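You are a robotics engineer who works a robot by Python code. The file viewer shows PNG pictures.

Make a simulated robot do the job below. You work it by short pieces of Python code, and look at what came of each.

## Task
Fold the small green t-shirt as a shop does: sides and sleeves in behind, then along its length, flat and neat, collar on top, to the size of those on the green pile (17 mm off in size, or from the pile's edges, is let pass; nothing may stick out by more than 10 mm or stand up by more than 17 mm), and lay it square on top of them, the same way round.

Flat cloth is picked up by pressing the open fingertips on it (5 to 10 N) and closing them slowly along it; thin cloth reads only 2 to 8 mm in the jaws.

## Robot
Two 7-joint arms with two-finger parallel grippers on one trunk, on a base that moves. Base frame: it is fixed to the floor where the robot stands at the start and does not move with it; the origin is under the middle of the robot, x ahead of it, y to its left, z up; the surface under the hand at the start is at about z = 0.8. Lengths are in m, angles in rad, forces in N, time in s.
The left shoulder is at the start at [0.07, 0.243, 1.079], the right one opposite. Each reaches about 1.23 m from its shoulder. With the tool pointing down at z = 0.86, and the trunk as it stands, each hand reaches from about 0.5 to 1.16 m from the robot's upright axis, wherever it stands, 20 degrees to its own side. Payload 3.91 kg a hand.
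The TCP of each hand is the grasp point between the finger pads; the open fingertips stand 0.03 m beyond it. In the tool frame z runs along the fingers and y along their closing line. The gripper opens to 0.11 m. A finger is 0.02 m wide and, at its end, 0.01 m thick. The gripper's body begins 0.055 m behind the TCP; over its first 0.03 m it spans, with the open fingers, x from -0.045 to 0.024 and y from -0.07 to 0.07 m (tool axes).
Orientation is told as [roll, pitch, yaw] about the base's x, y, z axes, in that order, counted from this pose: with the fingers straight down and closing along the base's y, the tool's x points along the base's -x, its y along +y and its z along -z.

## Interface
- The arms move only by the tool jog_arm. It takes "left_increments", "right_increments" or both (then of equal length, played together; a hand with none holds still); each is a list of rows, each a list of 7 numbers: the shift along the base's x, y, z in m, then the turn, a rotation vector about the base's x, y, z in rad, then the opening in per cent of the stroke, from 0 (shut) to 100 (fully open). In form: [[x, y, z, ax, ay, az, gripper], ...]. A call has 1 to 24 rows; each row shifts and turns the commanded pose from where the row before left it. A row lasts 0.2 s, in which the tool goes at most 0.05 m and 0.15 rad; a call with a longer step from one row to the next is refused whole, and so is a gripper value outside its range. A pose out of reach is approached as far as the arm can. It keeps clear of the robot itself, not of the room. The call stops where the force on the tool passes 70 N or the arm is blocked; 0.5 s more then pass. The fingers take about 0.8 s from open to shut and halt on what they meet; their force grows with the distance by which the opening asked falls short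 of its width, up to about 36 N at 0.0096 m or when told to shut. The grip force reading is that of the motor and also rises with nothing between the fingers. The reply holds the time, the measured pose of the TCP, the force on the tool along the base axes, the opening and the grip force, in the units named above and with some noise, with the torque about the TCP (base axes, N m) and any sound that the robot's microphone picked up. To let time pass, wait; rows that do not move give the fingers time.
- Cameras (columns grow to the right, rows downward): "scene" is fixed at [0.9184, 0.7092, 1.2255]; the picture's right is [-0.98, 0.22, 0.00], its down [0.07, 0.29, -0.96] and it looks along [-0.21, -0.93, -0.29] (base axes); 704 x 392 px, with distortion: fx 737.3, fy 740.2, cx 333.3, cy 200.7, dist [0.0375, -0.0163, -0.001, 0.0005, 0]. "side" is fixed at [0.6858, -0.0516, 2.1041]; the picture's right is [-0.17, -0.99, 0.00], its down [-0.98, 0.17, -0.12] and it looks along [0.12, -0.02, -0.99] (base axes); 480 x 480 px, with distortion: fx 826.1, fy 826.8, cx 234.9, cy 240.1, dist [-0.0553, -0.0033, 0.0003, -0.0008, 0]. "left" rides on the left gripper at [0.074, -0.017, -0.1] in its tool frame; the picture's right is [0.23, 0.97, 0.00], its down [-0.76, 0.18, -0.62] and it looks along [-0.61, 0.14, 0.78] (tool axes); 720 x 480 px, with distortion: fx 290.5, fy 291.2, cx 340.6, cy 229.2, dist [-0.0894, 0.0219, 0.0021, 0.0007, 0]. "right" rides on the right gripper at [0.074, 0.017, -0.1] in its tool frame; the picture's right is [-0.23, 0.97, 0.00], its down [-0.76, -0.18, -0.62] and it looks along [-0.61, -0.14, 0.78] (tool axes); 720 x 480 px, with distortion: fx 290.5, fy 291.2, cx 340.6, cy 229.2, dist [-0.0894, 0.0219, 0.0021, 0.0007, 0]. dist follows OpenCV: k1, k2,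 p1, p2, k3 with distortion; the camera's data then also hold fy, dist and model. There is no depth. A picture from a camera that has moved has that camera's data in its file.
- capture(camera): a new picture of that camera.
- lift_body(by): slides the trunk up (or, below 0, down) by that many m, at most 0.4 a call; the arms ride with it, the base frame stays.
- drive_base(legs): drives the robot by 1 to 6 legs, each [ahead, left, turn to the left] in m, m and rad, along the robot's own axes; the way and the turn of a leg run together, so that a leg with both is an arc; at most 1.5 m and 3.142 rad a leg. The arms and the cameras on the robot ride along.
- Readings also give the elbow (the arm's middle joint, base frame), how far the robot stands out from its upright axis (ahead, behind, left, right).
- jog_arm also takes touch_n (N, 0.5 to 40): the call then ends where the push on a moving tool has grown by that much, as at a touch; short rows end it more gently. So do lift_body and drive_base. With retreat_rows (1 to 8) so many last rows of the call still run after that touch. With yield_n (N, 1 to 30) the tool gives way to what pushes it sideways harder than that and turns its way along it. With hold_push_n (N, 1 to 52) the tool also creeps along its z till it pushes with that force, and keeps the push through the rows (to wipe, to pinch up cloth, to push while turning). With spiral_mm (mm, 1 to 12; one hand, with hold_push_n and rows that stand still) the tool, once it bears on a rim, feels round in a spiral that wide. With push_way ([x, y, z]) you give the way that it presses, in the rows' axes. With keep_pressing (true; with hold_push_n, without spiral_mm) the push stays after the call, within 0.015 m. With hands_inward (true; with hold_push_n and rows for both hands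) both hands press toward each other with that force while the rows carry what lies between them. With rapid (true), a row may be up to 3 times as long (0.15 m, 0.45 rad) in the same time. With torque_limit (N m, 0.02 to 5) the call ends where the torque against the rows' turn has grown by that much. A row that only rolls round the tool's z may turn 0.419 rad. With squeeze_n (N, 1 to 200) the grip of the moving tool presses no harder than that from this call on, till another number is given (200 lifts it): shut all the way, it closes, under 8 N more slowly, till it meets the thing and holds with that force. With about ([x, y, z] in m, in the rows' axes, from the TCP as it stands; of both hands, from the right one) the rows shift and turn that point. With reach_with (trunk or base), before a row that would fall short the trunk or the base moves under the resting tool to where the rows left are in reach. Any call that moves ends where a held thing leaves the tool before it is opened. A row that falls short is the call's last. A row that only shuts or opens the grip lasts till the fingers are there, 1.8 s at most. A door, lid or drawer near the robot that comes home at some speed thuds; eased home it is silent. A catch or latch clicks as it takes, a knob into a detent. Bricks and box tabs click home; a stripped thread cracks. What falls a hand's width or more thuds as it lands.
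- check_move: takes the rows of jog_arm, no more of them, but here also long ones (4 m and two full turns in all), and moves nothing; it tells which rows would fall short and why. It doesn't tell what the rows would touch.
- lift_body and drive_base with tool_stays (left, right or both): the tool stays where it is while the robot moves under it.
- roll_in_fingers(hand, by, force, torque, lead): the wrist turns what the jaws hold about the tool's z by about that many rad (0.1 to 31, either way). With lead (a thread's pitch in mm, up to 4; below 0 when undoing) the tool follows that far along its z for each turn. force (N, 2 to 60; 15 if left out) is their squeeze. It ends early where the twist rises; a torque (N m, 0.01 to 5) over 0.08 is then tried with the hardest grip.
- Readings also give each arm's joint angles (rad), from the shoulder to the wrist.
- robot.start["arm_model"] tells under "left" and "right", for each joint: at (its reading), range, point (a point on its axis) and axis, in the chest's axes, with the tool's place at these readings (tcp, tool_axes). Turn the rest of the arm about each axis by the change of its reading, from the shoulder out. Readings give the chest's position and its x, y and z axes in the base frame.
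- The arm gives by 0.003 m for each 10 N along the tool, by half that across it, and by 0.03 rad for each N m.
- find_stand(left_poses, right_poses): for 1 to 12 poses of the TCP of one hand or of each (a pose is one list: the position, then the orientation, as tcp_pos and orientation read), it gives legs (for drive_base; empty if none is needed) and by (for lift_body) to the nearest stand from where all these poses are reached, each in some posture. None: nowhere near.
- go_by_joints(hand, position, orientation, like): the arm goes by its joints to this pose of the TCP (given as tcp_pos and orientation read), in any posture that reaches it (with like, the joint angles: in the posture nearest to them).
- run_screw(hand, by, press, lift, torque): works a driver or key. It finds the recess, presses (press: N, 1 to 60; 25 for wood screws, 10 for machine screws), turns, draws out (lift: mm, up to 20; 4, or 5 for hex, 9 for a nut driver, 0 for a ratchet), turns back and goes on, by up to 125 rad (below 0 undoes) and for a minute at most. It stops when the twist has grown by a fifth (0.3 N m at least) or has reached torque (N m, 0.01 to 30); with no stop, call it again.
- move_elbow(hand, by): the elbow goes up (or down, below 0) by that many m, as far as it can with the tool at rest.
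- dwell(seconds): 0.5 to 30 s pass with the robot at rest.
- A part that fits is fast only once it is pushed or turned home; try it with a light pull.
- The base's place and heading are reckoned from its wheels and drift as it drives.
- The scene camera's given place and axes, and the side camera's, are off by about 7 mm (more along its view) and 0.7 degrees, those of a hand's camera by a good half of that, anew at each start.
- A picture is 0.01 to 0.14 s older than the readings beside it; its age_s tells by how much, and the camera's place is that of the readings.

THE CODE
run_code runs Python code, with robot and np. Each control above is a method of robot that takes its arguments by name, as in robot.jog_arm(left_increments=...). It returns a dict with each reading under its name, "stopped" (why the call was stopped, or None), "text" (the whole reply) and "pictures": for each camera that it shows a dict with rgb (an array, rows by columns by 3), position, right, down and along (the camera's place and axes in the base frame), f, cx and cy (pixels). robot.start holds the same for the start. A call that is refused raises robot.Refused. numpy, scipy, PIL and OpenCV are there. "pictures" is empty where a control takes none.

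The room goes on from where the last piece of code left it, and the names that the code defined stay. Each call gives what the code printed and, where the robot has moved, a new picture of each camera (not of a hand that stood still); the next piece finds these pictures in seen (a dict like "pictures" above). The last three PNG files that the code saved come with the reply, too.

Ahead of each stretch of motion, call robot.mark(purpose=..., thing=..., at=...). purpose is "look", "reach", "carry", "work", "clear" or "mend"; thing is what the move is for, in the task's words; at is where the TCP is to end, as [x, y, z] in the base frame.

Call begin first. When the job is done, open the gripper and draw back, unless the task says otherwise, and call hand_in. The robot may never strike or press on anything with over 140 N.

Request:
begin()

```text
The code runs in /workdir/runs/start0.
time_s: 0.0
left_tcp_pos: [0.6924, 0.2603, 1.1016]
left_orientation: [0.0, 0.002, 0.0]
left_ft_force: [0.0, 0.0, 0.0]
left_torque: [0.0, 0.0, 0.0]
left_opening: 0.1099
left_finger_force: 0.0
left_joint angles: [1.972, 0.944, -1.642, 1.941, 1.878, -1.717, 1.012]
left_elbow: [0.39, 0.659, 1.212]
right_tcp_pos: [0.7575, -0.3272, 1.1221]
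right_orientation: [0.0, 0.002, 0.0]
right_ft_force: [0.0, 0.0, 0.0]
right_torque: [0.0, 0.0, 0.0]
right_opening: 0.1099
right_finger_force: 0.1
right_joint angles: [2.072, 0.941, -1.784, 1.756, -1.255, 1.705, -2.337]
right_elbow: [0.379, -0.658, 1.239]
trunk travel left (down, up): [-0.524, 0.416]
robot x, y, heading: [0.001, 0.002, 0.003]
stands out: [0.82, 0.27, 0.74, 0.75]
chest position: [0.0098, -0.0002, 1.0782]
chest axes: [[1.0, 0.0, -0.0091], [0.0, 1.0, 0.0002], [0.0091, -0.0002, 1.0]]
at 0 s; pictures: scene, right, left, side
```

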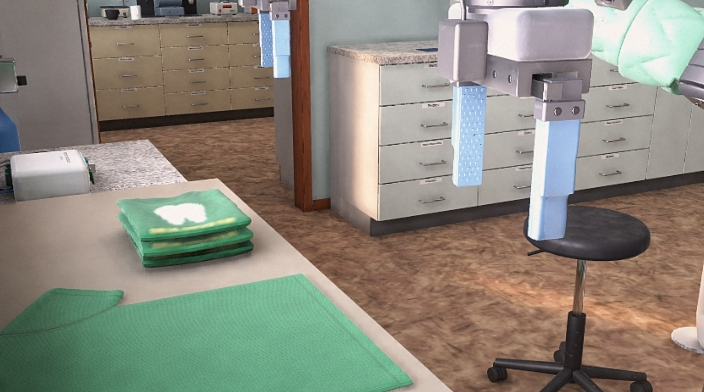

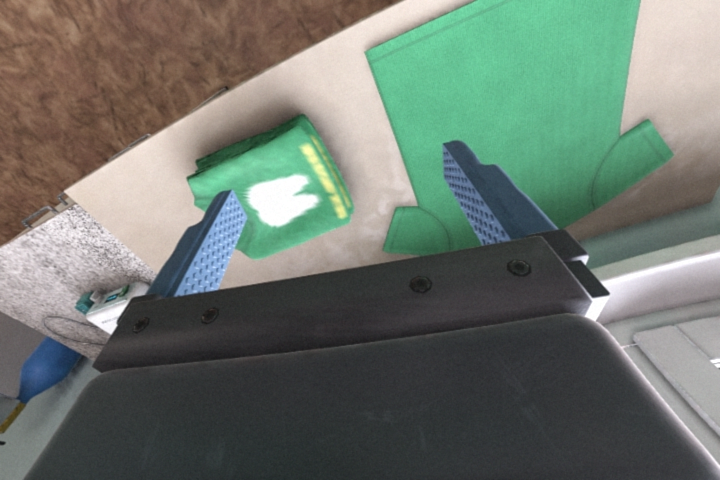

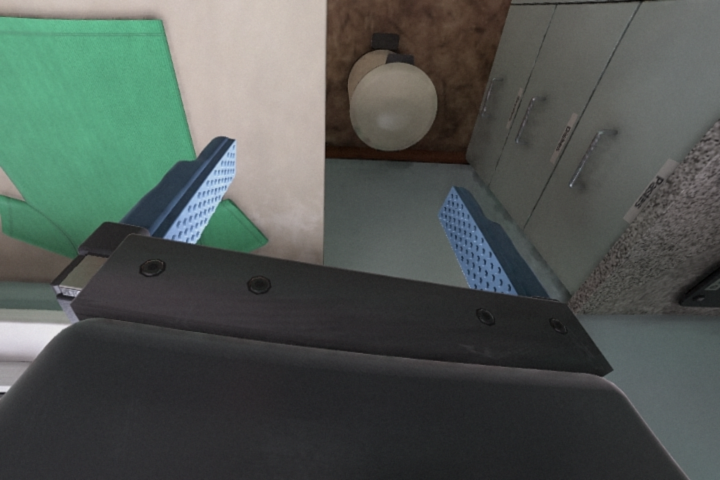

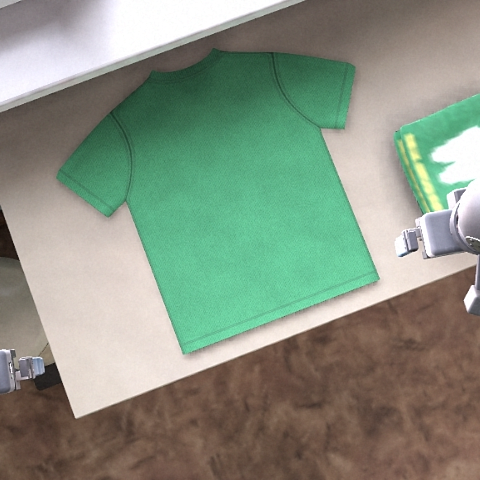

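```python
import cv2, numpy as np
from PIL import Image
st=robot.start
print(st.keys())
for k,p in st['pictures'].items():
    print(k,{a:(b if a!='rgb' else b.shape) for a,b in p.items()})
    im=Image.fromarray(p['rgb']); im.save(f'{k}0.png')
    im.resize((im.width*2,im.height*2),Image.LANCZOS).save(f'big_{k}0.png')
print(st['arm_model'])
import os; print(os.getcwd())
```

```text
dict_keys(['stopped', 'text', 'time_s', 'left_tcp_pos', 'left_orientation', 'left_ft_force', 'left_torque', 'left_opening', 'left_finger_force', 'left_joint angles', 'left_elbow', 'right_tcp_pos', 'right_orientation', 'right_ft_force', 'right_torque', 'right_opening', 'right_finger_force', 'right_joint angles', 'right_elbow', 'trunk travel left (down, up)', 'robot x, y, heading', 'stands out', 'chest position', 'chest axes', 'pictures', 'arm_model'])
scene {'position': array([0.9184, 0.7092, 1.2255]), 'right': array([-0.9752,  0.2215,  0.    ]), 'down': array([ 0.0651,  0.2868, -0.9558]), 'along': array([-0.2117, -0.932 , -0.2941]), 'f': 737.3, 'cx': 333.3, 'cy': 200.7, 'fy': 740.2, 'dist': array([ 0.0375, -0.0163, -0.001 ,  0.0005,  0.    ]), 'model': 'radial', 'age_s': 0.126, 'rgb': (392, 704, 3)}
right {'position': array([ 0.6838, -0.3097,  1.2222]), 'right': array([ 0.2251,  0.9743, -0.001 ]), 'down': array([ 0.7619, -0.1754,  0.6236]), 'along': array([ 0.6073, -0.1412, -0.7818]), 'f': 290.5, 'cx': 340.6, 'cy': 229.2, 'fy': 291.2, 'dist': array([-0.0894,  0.0219,  0.0021,  0.0007,  0.    ]), 'model': 'radial', 'age_s': 0.11, 'rgb': (480, 720, 3)}
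left {'position': array([0.6191, 0.2437, 1.2013]), 'right': array([-2.295e-01,  9.734e-01, -5.000e-04]), 'down': array([0.7609, 0.1797, 0.6235]), 'along': array([ 0.607 ,  0.1427, -0.7818]), 'f': 290.5, 'cx': 340.6, 'cy': 229.2, 'fy': 291.2, 'dist': array([-0.0894,  0.0219,  0.0021,  0.0007,  0.    ]), 'model': 'radial', 'age_s': 0.115, 'rgb': (480, 720, 3)}
side {'position': array([ 0.6858, -0.0516,  2.1041]), 'right': array([-0.171 , -0.9853,  0.    ]), 'down': array([-0.9783,  0.1698, -0.1187]), 'along': array([ 0.117 , -0.0203, -0.9929]), 'f': 826.1, 'cx': 234.9, 'cy': 240.1, 'fy': 826.8, 'dist': array([-0.0553, -0.0033,  0.0003, -0.0008,  0.    ]), 'model': 'radial', 'age_s': 0.11, 'rgb': (480, 480, 3)}
{'left': {'at': [1.97309, 0.94457, -1.64288, 1.94168, 1.87728, -1.71688, 1.01212], 'range': [[-1.15192, 2.96706], [-0.40143, 2.56563], [-2.56563, 2.56563], [0.03491, 2.51327], [-2.86234, 2.86234], [-2.00713, 2.00713], [-3.00197, 3.00197]], 'point': [[0.0602, 0.1561, 0.0013], [0.0602, 0.2427, 0.0012], [0.1474, 0.3742, 0.0392], [0.3793, 0.6592, 0.1374], [0.4917, 0.5455, 0.1737], [0.6691, 0.2608, 0.2263], [0.67, 0.2608, 0.1713]], 'axis': [[0.0, -1.0, 0.0002], [-0.3998, 0.0002, 0.9166], [-0.5373, -0.8103, -0.2342], [0.3452, 0.042, -0.9376], [-0.5225, 0.8385, -0.1548], [-0.8475, -0.5307, -0.014], [-0.0168, 0.0004, 0.9999]], 'slides': [False, False, False, False, False, False, False], 'tcp': [0.6723, 0.2607, 0.0363], 'tool_axes': [[-0.9999, -0.0008, -0.0168], [-0.0008, 1.0, -0.0005], [0.0168, -0.0004, -0.9999]]}, 'right': {'at': [2.07118, 0.94021, -1.78373, 1.7551, -1.25472, 1.70484, -2.33717], 'range': [[-1.15192, 2.96706], [-0.40143, 2.56563], [-2.56563, 2.56563], [0.03491, 2.51327], [-2.86234, 2.86234], [-2.00713, 2.00713], [-3.00197, 3.00197]], 'point': [[0.0602, -0.1556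, 0.0013], [0.0602, -0.2423, 0.0013], [0.1437, -0.3733, 0.048], [0.368, -0.6576, 0.1644], [0.5015, -0.569, 0.1993], [0.7339, -0.3265, 0.2482], [0.7348, -0.3265, 0.1932]], 'axis': [[0.0, -1.0, 0.0002], [0.4877, -0.0002, -0.873], [0.5147, -0.8076, 0.2877], [-0.3276, 0.1248, 0.9365], [0.6845, 0.7146, 0.1442], [-0.7208, 0.693, -0.0126], [0.0165, -0.001, -0.9999]], 'slides': [False, False, False, False, False, False, False], 'tcp': [0.737, -0.3267, 0.0582], 'tool_axes': [[-0.9999, -0.0008, -0.0165], [-0.0007, 1.0, -0.001], [0.0165, -0.001, -0.9999]]}}
/workdir/runs/start0
at 0 s; pictures: big_left0.png, side0.png, big_side0.png
```

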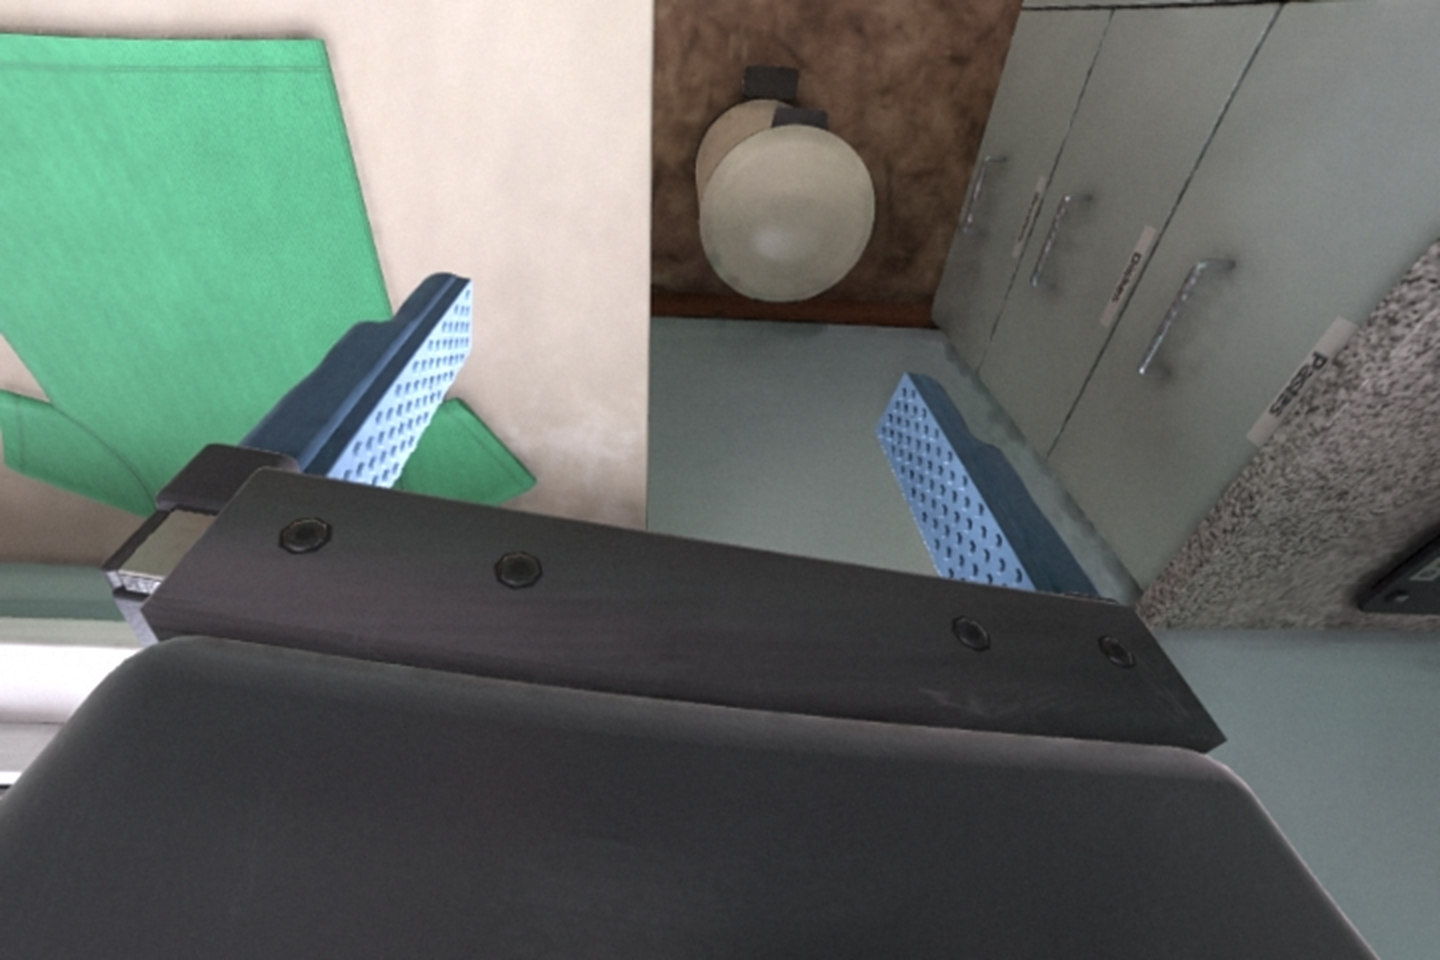

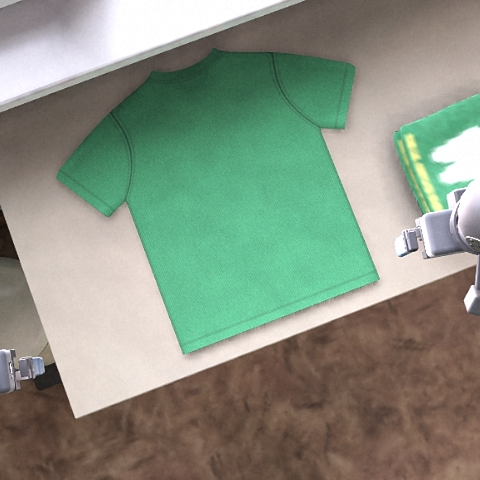

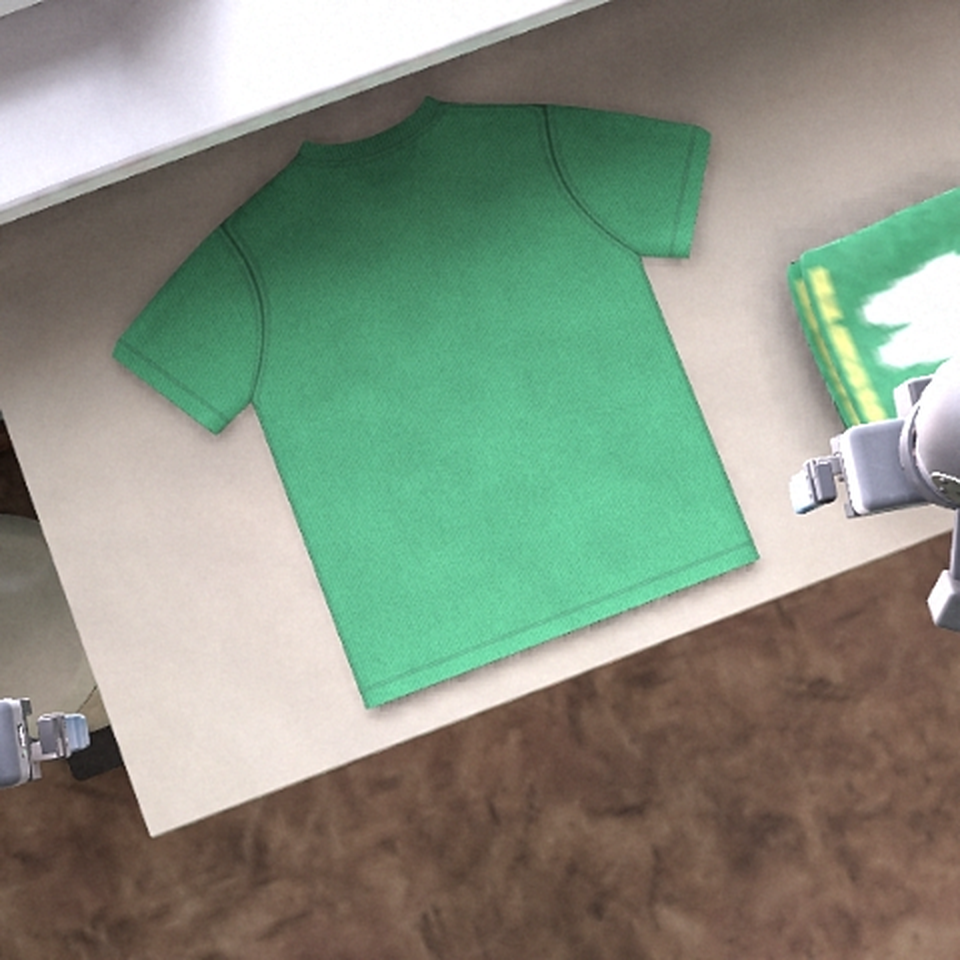

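View /workdir/runs/start0/big_right0.png

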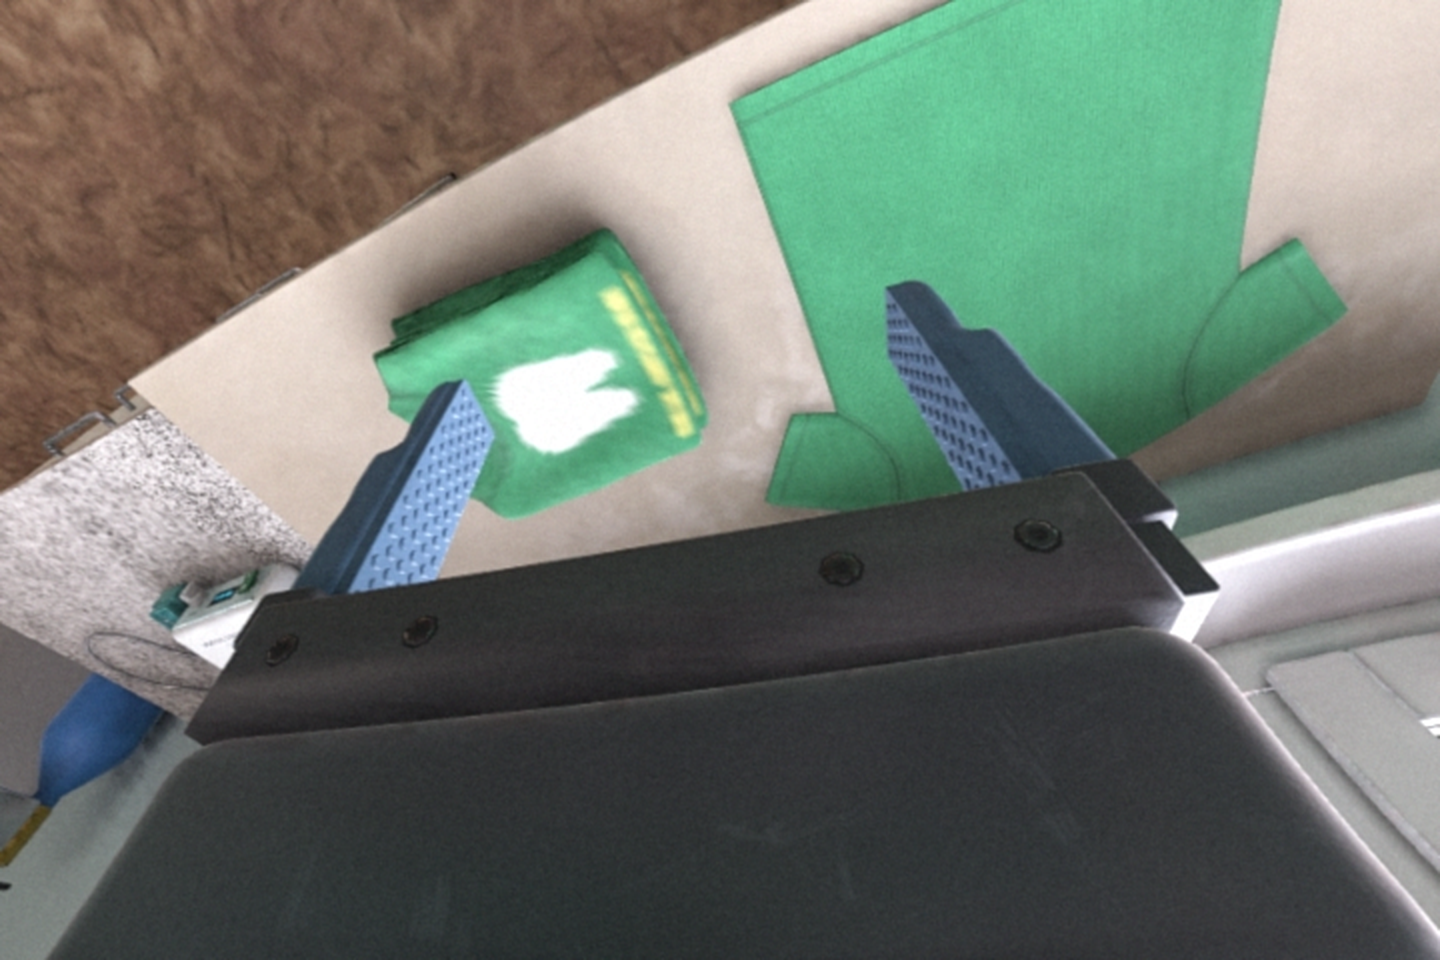

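View /workdir/runs/start0/big_scene0.png

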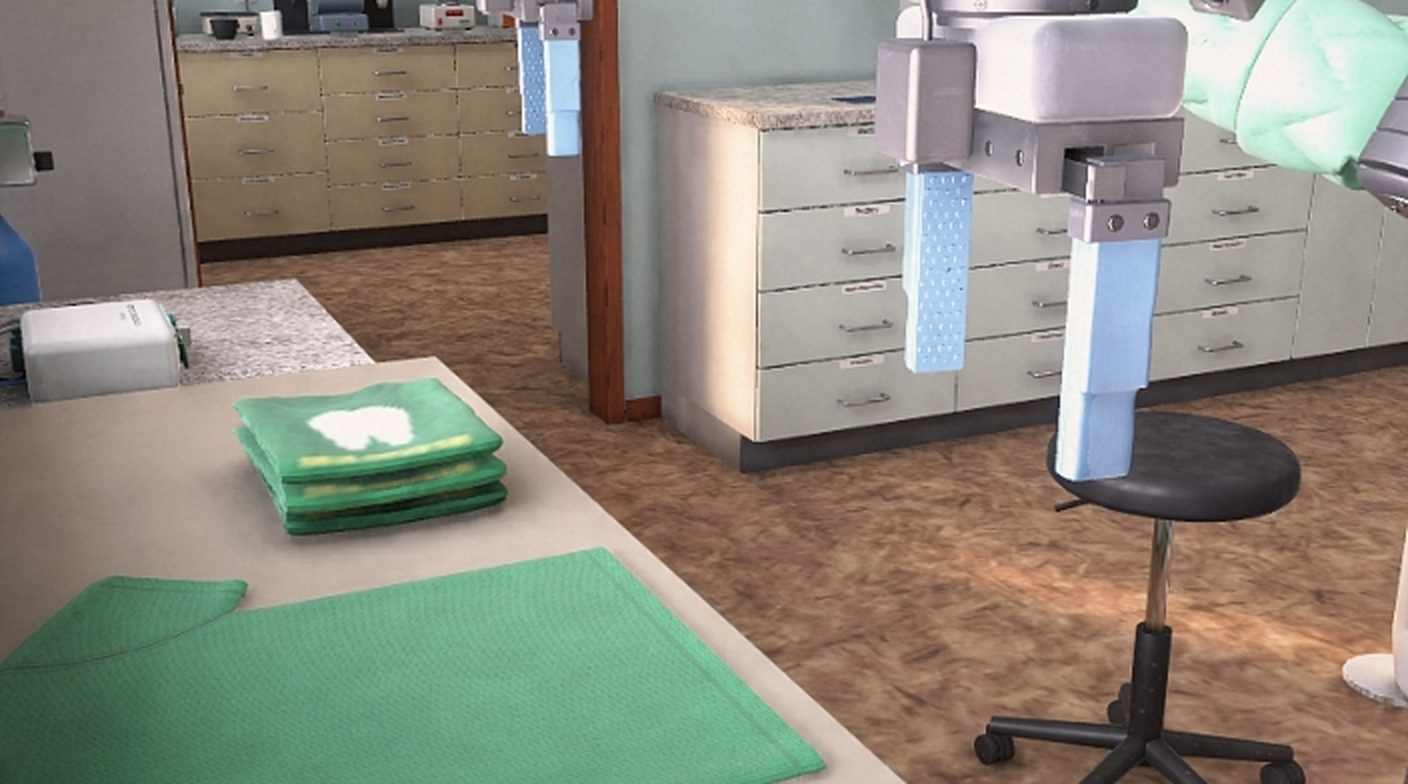

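```python
def K(p): return np.array([[p['f'],0,p['cx']],[0,p.get('fy',p['f']),p['cy']],[0,0,1.]])
def Rm(p): return np.array([p['right'],p['down'],p['along']])
def ray(p,uv):
    n=cv2.undistortPointsIter(np.array(uv,float).reshape(-1,1,2),K(p),np.array(p['dist'],float),None,None,(3,100,1e-9)).reshape(-1,2)
    d=np.c_[n,np.ones(len(n))]@Rm(p); return d/np.linalg.norm(d,axis=1)[:,None]
def onz(p,uv,z):
    d=ray(p,uv); t=(z-p['position'][2])/d[:,2]; return p['position']+d*t[:,None]
def proj(p,X):
    X=np.array(X,float).reshape(-1,3); c=(X-p['position'])@Rm(p).T
    return cv2.projectPoints(c,np.zeros(3),np.zeros(3),K(p),np.array(p['dist'],float))[0].reshape(-1,2)
def tri(obs):
    A=np.zeros((3,3));b=np.zeros(3)
    for p,uv in obs:
        d=ray(p,uv)[0];M=np.eye(3)-np.outer(d,d);A+=M;b+=M@p['position']
    X=np.linalg.solve(A,b)
    return X,[np.round(proj(p,X)[0]-uv,1) for p,uv in obs]
P0=st['pictures']
np.set_printoptions(precision=4,suppress=True,linewidth=160)
def h(u,v): return np.array([(u+.5)/2-.5,(v+.5)/2-.5])
S,R_,L_,C=P0['side'],P0['right'],P0['left'],P0['scene']
pts={'hemR':[(S,h(759,559)),(R_,h(729,103)),(C,h(604,547))],
'hemL':[(S,h(368,709)),(L_,h(324,40)),(C,h(826,768))],
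'pitR':[(S,h(641,257)),(R_,h(838,412)),(C,h(235,612))],
'cuffR_lo':[(S,h(689,258)),(R_,h(792,413)),(C,h(247,582))],
'cuffR_hi':[(S,h(711,131)),(R_,h(766,499)),(C,h(108,576))],
'cuffL_lo':[(S,h(217,434)),(R_,h(1297,238)),(L_,h(459,398))],
'cuffL_hi':[(S,h(112,354)),(R_,h(1348,310)),(L_,h(537,483))],
'pitL':[(S,h(253,403)),(R_,h(1241,271))],
'pile_far_fold':[(S,h(800,258)),(R_,h(700,440)),(C,h(280,470))],
'pile_near_fold':[(R_,h(612,245)),(C,h(502,440))],
'pile_near_col':[(R_,h(373,356)),(C,h(438,379))],
'pile_far_col':[(R_,h(508,519)),(C,h(236,401))],
'tabcorner':[(R_,h(128,383)),(C,h(435,357))],
}
for k,o in pts.items():
    X,e=tri(o);print(k,X,e)
    if 'pile' not in k: print('    ',[onz(p,uv,0.8)[0][:2] for p,uv in o])
```

```text
hemR [ 0.7376 -0.2921  0.8002] [array([-0.3,  0.8]), array([-0.4,  2.4]), array([1. , 0.1])]
     [array([ 0.7389, -0.2929]), array([ 0.735, -0.291]), array([ 0.7389, -0.293 ])]
hemL [0.6747 0.0332 0.795 ] [array([-0.8,  0.9]), array([-2.9,  1.4]), array([0.9, 2.1])]
     [array([0.676 , 0.0314]), array([0.672 , 0.0394]), array([0.6772, 0.0369])]
pitR [ 0.997  -0.2429  0.7968] [array([-2. , -0.2]), array([-1.7,  1.9]), array([2.7, 0.5])]
     [array([ 0.9954, -0.2456]), array([ 0.9912, -0.2403]), array([ 1.0001, -0.2382])]
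cuffR_lo [ 0.9893 -0.2822  0.7993] [array([-1.2, -0.5]), array([-0.9,  2.7]), array([3.7, 1.5])]
     [array([ 0.988 , -0.2838]), array([ 0.9833, -0.2801]), array([ 0.9944, -0.2869])]
cuffR_hi [ 1.0885 -0.3196  0.7975] [array([-1.4,  1.4]), array([-1.2,  2.7]), array([1.5, 1.6])]
     [array([ 1.0897, -0.3219]), array([ 1.0795, -0.3164]), array([ 1.0902, -0.3197])]
cuffL_lo [0.9101 0.1194 0.7977] [array([-2.7,  1.2]), array([-1.9,  2.1]), array([-1.7, -1.2])]
     [array([0.911 , 0.1146]), array([0.9059, 0.1187]), array([0.9103, 0.1229])]
cuffL_hi [0.9878 0.1919 0.7971] [array([-1.8,  1.9]), array([-1.3,  3.1]), array([-0.8, -1.5])]
     [array([0.9898, 0.1881]), array([0.98 , 0.188]), array([0.9887, 0.1939])]
pitL [0.9283 0.0835 0.7997] [array([-0.5,  1.7]), array([-1.2,  1.7])]
     [array([0.9308, 0.0823]), array([0.9254, 0.084 ])]
pile_far_fold [ 0.9634 -0.3599  0.8514] [array([-0.4, -1.2]), array([-0.2,  3.6]), array([4.5, 2.3])]
pile_near_fold [ 0.7966 -0.3814  0.857 ] [array([0.2, 5.1]), array([3.9, 1.2])]
pile_near_col [ 0.8322 -0.5782  0.8521] [array([0.3, 3.8]), array([2.8, 1.4])]
pile_far_col [ 1.0072 -0.5454  0.8531] [array([-0.1,  2.1]), array([1.7, 1.5])]
tabcorner [ 0.8181 -0.8598  0.7969] [array([0.3, 2.1]), array([1.6, 0.9])]
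     [array([ 0.8132, -0.8525]), array([ 0.8216, -0.8562])]
at 0 s; pictures: none, as the robot has not moved
```

```python
from scipy.optimize import least_squares
from scipy.spatial.transform import Rotation as Rot
names=list(pts)
camn={id(S):'side',id(R_):'right',id(L_):'left',id(C):'scene'}
cl=['side','right','left','scene']
def adj(p,x,hand=False):
    q=dict(p); R=Rm(p)
    q['position']=p['position']+x[:3]@R
    R2=Rot.from_rotvec(x[3:6]).as_matrix()@R
    q['right'],q['down'],q['along']=R2
    return q
def res(x):
    cams={n:adj(P0[n],x[6*i:6*i+6]) for i,n in enumerate(cl)}
    X=x[25:].reshape(-1,3); zt=x[24]; r=[]
    for j,k in enumerate(names):
        for p,uv in pts[k]:
            r+=list((proj(cams[camn[id(p)]],X[j])[0]-uv)/(0.6 if 'pile' not in k else 3))
        if 'pile' not in k: r.append((X[j,2]-zt-(0.003 if k!='tabcorner' else 0))/0.001)
    for i,n in enumerate(cl):
        s=0.55 if n in('left','right') else 1
        r+=list(x[6*i:6*i+3]/(0.005*s))+list(x[6*i+3:6*i+6]/(0.008*s))
    r.append((zt-0.8)/0.01)
    return np.array(r)
x0=np.r_[np.zeros(24),0.797,np.concatenate([tri(pts[k])[0] for k in names])]
sol=least_squares(res,x0);print(sol.cost,sol.x[:24].reshape(4,6),sol.x[24])
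for k,X in zip(names,sol.x[25:].reshape(-1,3)):print(k,X)
CAL={n:sol.x[6*i:6*i+6] for i,n in enumerate(cl)}
def cal(n,p): return adj(p,CAL[n])
def ortho(p,z,x0=0.62,x1=1.18,y0=-0.68,y1=0.28,s=1500,grid=True):
    xs=x1-np.arange(int((x1-x0)*s))/s; ys=y1-np.arange(int((y1-y0)*s))/s
    Y,X=np.meshgrid(ys,xs)
    P=np.c_[X.ravel(),Y.ravel(),np.full(X.size,z)]
    c=(P-p['position'])@Rm(p).T
    a=c[:,0]/c[:,2];b=c[:,1]/c[:,2];r2=a*a+b*b;k1,k2,p1,p2,k3=p['dist']
    f=1+k1*r2+k2*r2*r2
    u=(a*f+2*p1*a*b+p2*(r2+2*a*a))*p['f']+p['cx']; v=(b*f+p1*(r2+2*b*b)+2*p2*a*b)*p['fy']+p['cy']
    u[(c[:,2]<0.01)|(r2>4)]=-99
    im=cv2.remap(p['rgb'],u.reshape(X.shape).astype('f4'),v.reshape(X.shape).astype('f4'),cv2.INTER_CUBIC)
    if grid:
        for x in np.arange(np.ceil(x0*20)/20,x1,0.05):
            r=int(round((x1-x)*s)); im[r:r+1,::4]=(255,0,0); cv2.putText(im,f'{x:.2f}',(2,r-2),0,0.45,(255,0,0),1)
        for y in np.arange(np.ceil(y0*20)/20,y1,0.05):
            r=int(round((y1-y)*s)); im[::4,r:r+1]=(255,0,0); cv2.putText(im,f'{y:.2f}',(r+2,12),0,0.45,(255,0,0),1)
    return im
Image.fromarray(ortho(cal('side',S),0.799)).save('o1.png')
Image.fromarray(ortho(cal('right',R_),0.853,0.75,1.08,-0.65,-0.3,2800)).save('o2.png')
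Image.fromarray(ortho(cal('scene',C),0.853,0.75,1.08,-0.65,-0.3,2800)).save('o3.png')
```

```text
20.85032581060556 [[-0.0011 -0.0013 -0.0033  0.0034  0.0028  0.0004]
 [ 0.0012  0.0005 -0.0014  0.0026  0.0017 -0.003 ]
 [-0.0013 -0.0008  0.0016 -0.0024 -0.001   0.0029]
 [ 0.0023  0.0007  0.0019  0.0018 -0.0023  0.0005]] 0.7951528053209431
hemR [ 0.736  -0.2892  0.7984]
hemL [0.6728 0.0372 0.7977]
pitR [ 0.995  -0.2398  0.7973]
cuffR_lo [ 0.9876 -0.2795  0.7989]
cuffR_hi [ 1.0857 -0.3169  0.7982]
cuffL_lo [0.9095 0.1217 0.7987]
cuffL_hi [0.9873 0.194  0.7981]
pitL [0.9294 0.088  0.7982]
pile_far_fold [ 0.9614 -0.3571  0.8514]
pile_near_fold [ 0.7941 -0.3802  0.8551]
pile_near_col [ 0.8295 -0.5783  0.8501]
pile_far_col [ 1.0044 -0.5446  0.8527]
tabcorner [ 0.8148 -0.8608  0.7949]
at 0 s; pictures: o1.png, o2.png, o3.png
```

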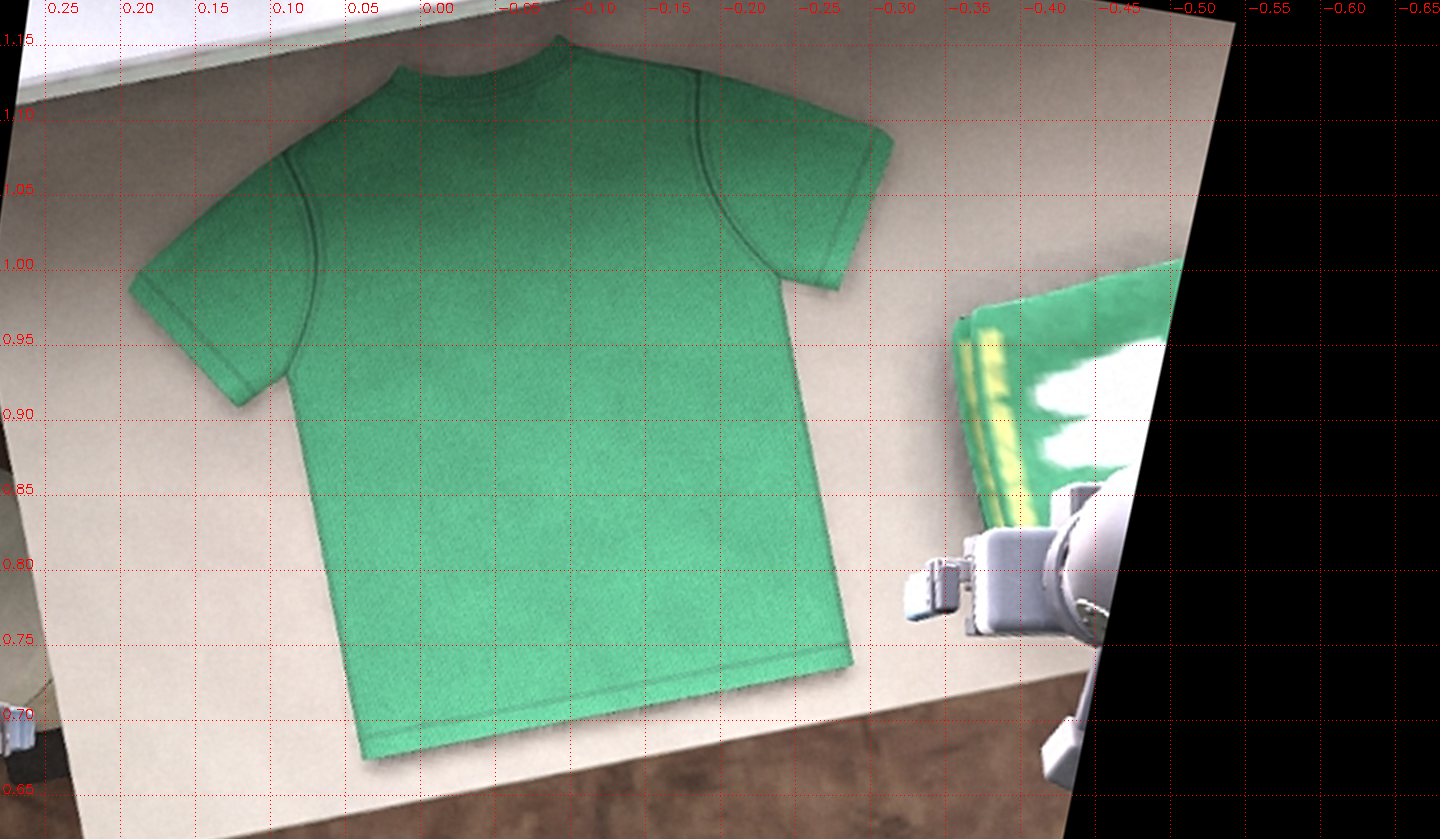

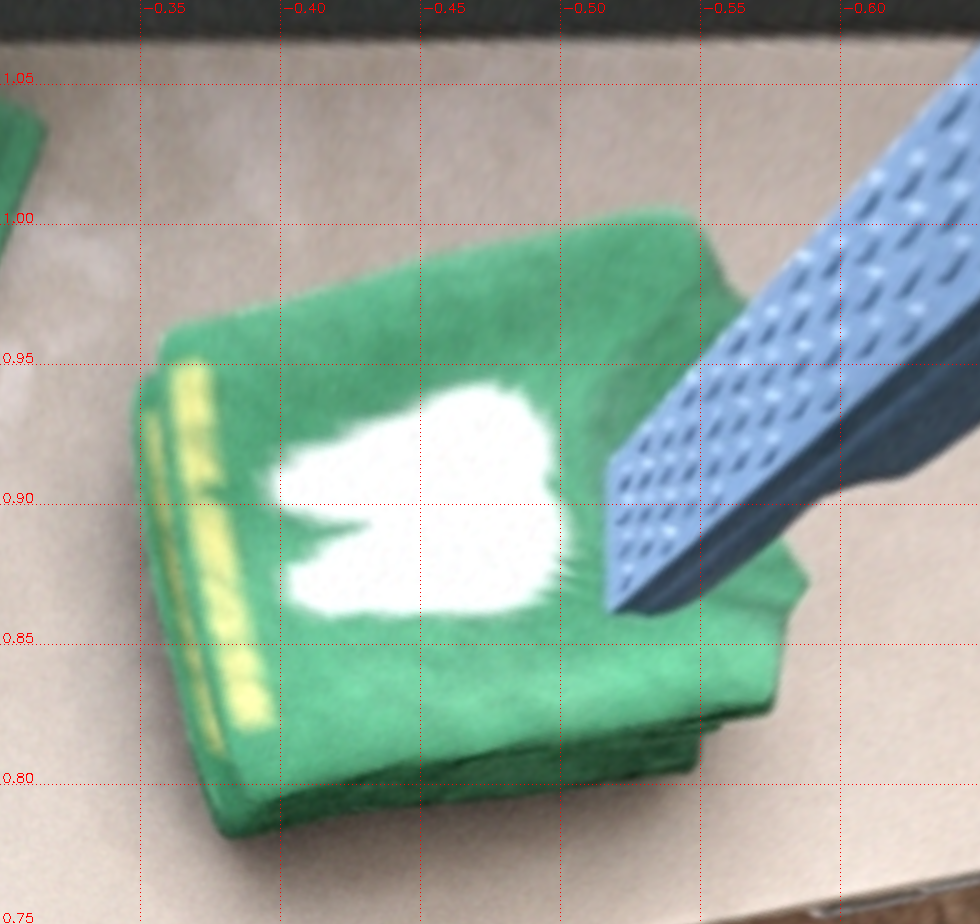

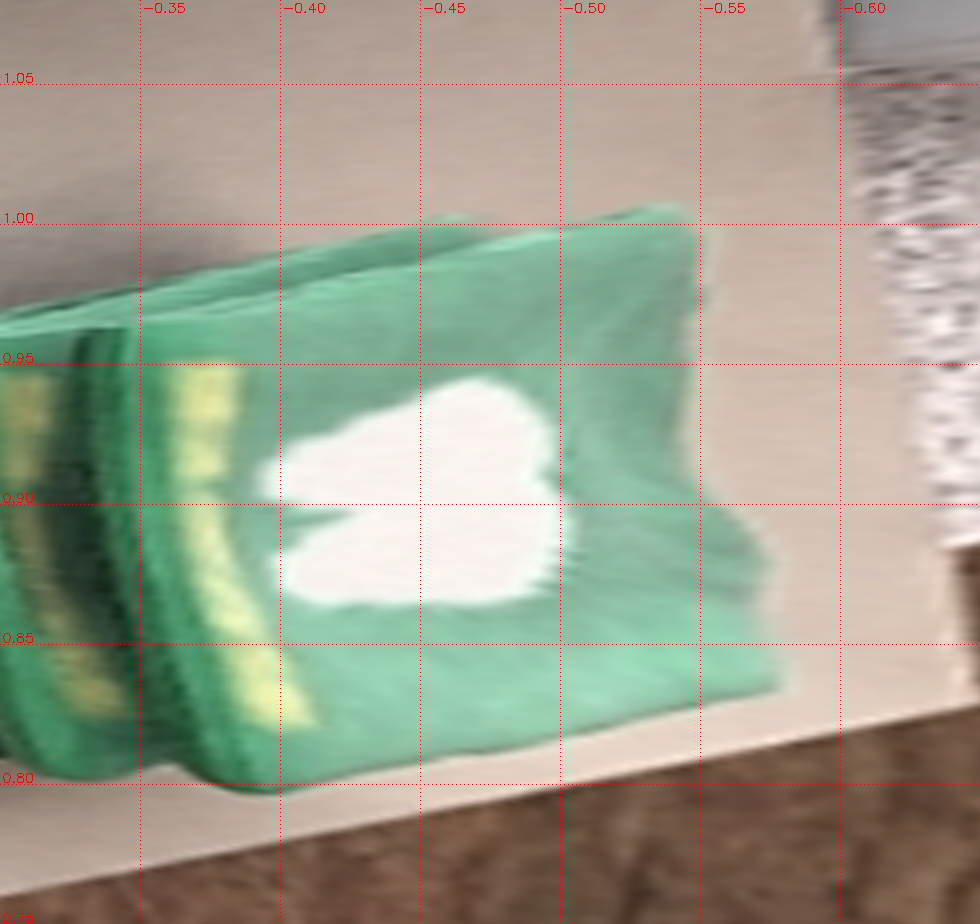

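```python
TH=0.191; U=np.array([np.cos(TH),np.sin(TH),0]); V=np.array([-np.sin(TH),np.cos(TH),0]); Z=np.array([0,0,1.])
O=np.array([0.7044,-0.126,0])
def W(u,v,z): return O+u*U+v*V+z*Z
def T(X): X=np.array(X)-O; return np.stack([X@U,X@V,X[...,2]],-1)
for k,X in zip(names,sol.x[25:].reshape(-1,3)):print(k,T(X))
def crop(p,box,s,name,g=1.0):
    im=Image.fromarray((255*(p['rgb']/255.)**g).astype('u1')).crop(box); im=im.resize((im.width*s,im.height*s),Image.BICUBIC); im.save(name)
crop(R_,(540,150,720,400),4,'c1.png'); crop(L_,(0,240,140,440),5,'c2.png'); crop(S,(0,0,330,130),4,'c3.png',1.8)
```

```text
hemR [-0.     -0.1663  0.7984]
hemL [-0.0001  0.1662  0.7977]
pitR [ 0.2637 -0.1669  0.7973]
cuffR_lo [ 0.2489 -0.2045  0.7989]
cuffR_hi [ 0.3382 -0.2598  0.7982]
cuffL_lo [0.2484 0.2043 0.7987]
cuffL_hi [0.3385 0.2605 0.7981]
pitL [0.2616 0.1674 0.7982]
pile_far_fold [ 0.2085 -0.2756  0.8514]
pile_near_fold [ 0.0399 -0.2666  0.8551]
pile_near_col [ 0.037  -0.4678  0.8501]
pile_far_col [ 0.2151 -0.4679  0.8527]
tabcorner [-0.0311 -0.7423  0.7949]
at 0 s; pictures: c1.png, c2.png, c3.png
```

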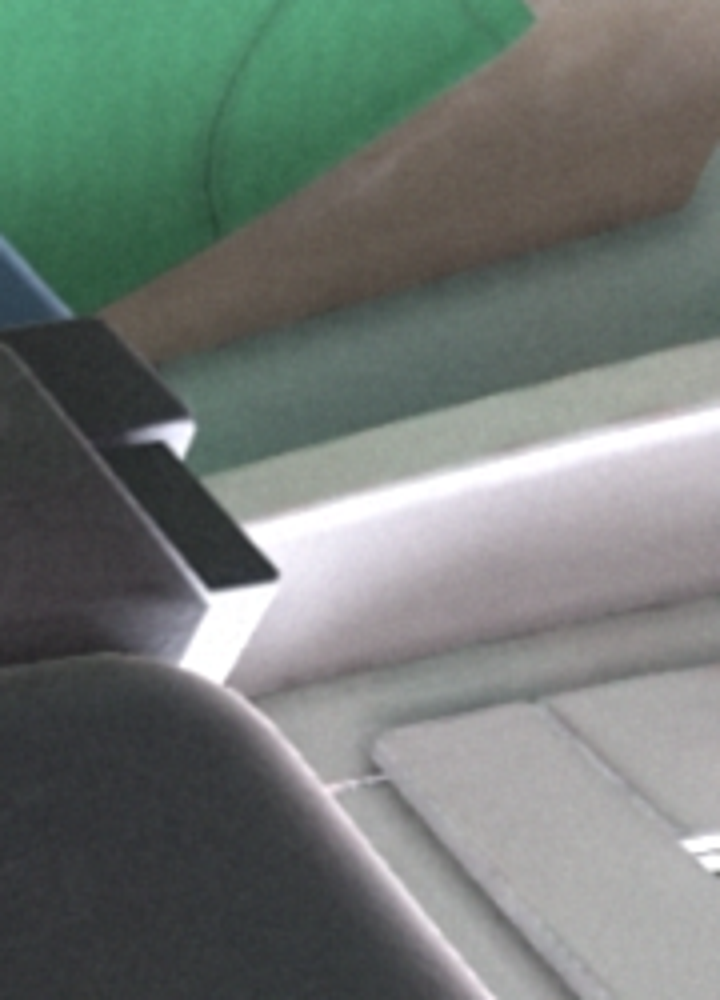

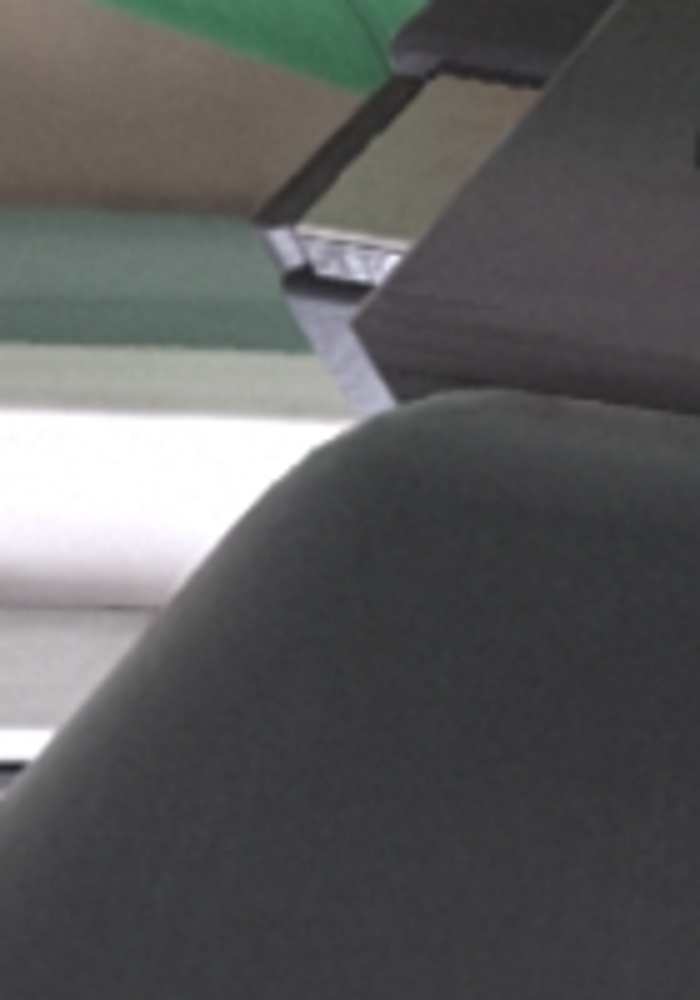

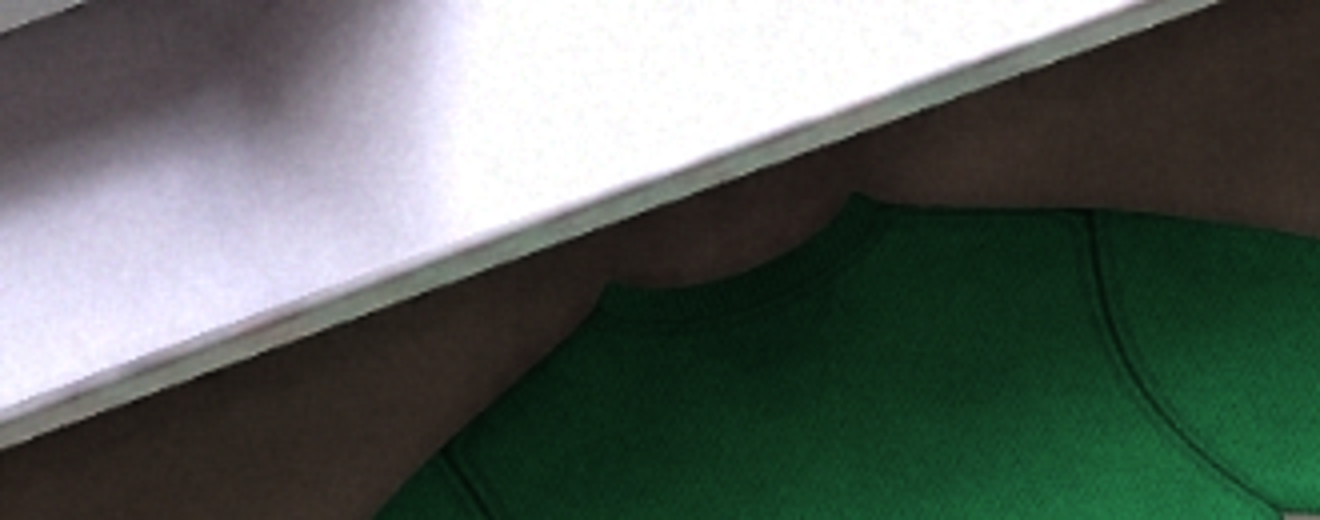

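```python
Sc,Rc,Lc,Cc=[cal(n,P0[n]) for n in ['side','right','left','scene']]
def line2d(obs):
    A=np.zeros((2,2));b=np.zeros(2)
    for p,uv in obs:
        d=ray(p,uv)[0];d=np.array([d@U,d[2]]);d/=np.linalg.norm(d);M=np.eye(2)-np.outer(d,d);o=T(p['position'])[[0,2]]
        A+=M;b+=M@o
    return np.linalg.solve(A,b)
r=lambda x,y:(540+x/4-.4,150+y/4-.4); l=lambda x,y:(x/5-.4,240+y/5-.4); s_=lambda x,y:(x/4-.4,y/4-.4)
print('sill low',line2d([(Rc,r(400,413)),(Sc,s_(660,203))]),line2d([(Lc,l(150,347)),(Sc,s_(660,203))]))
print('sill top',line2d([(Rc,r(400,482)),(Sc,s_(660,178))]),line2d([(Lc,l(150,415)),(Sc,s_(660,178))]))
print('sill back',line2d([(Rc,r(400,660)),(Sc,s_(40,17))]),line2d([(Lc,l(80,607)),(Sc,s_(40,17))]))
print('wall',T(onz(Rc,[r(400,292),r(690,205)],0.796)),T(onz(Lc,[l(100,210)],0.796)))
print('table front',T(onz(Sc,[h(152,837),h(550,683),h(950,531)],0.796)))
print('table left',T(onz(Sc,[h(2,415)],0.796)))
print('neck',T(onz(Sc,[s_(610,282),s_(857,192),s_(735,277),s_(442,450),s_(1090,210)],0.798)))
print(robot.check_move.__doc__)
```

```text
sill low [0.4413 0.8912] [0.4375 0.9015]
sill top [0.4384 0.924 ] [0.4361 0.9302]
sill back [0.5803 0.9272] [0.5762 0.9355]
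wall [[0.4844 0.2363 0.796 ]
 [0.4805 0.3576 0.796 ]] [[ 0.4903 -0.34    0.796 ]]
table front [[-0.0333  0.3592  0.796 ]
 [-0.0316  0.0248  0.796 ]
 [-0.0331 -0.3178  0.796 ]]
table left [[0.3246 0.3611 0.796 ]]
neck [[ 0.451   0.0544  0.798 ]
 [ 0.4508 -0.0538  0.798 ]
 [ 0.4347  0.0057  0.798 ]
 [ 0.4089  0.1426  0.798 ]
 [ 0.4097 -0.1406  0.798 ]]
None
at 0 s; pictures: none, as the robot has not moved
```

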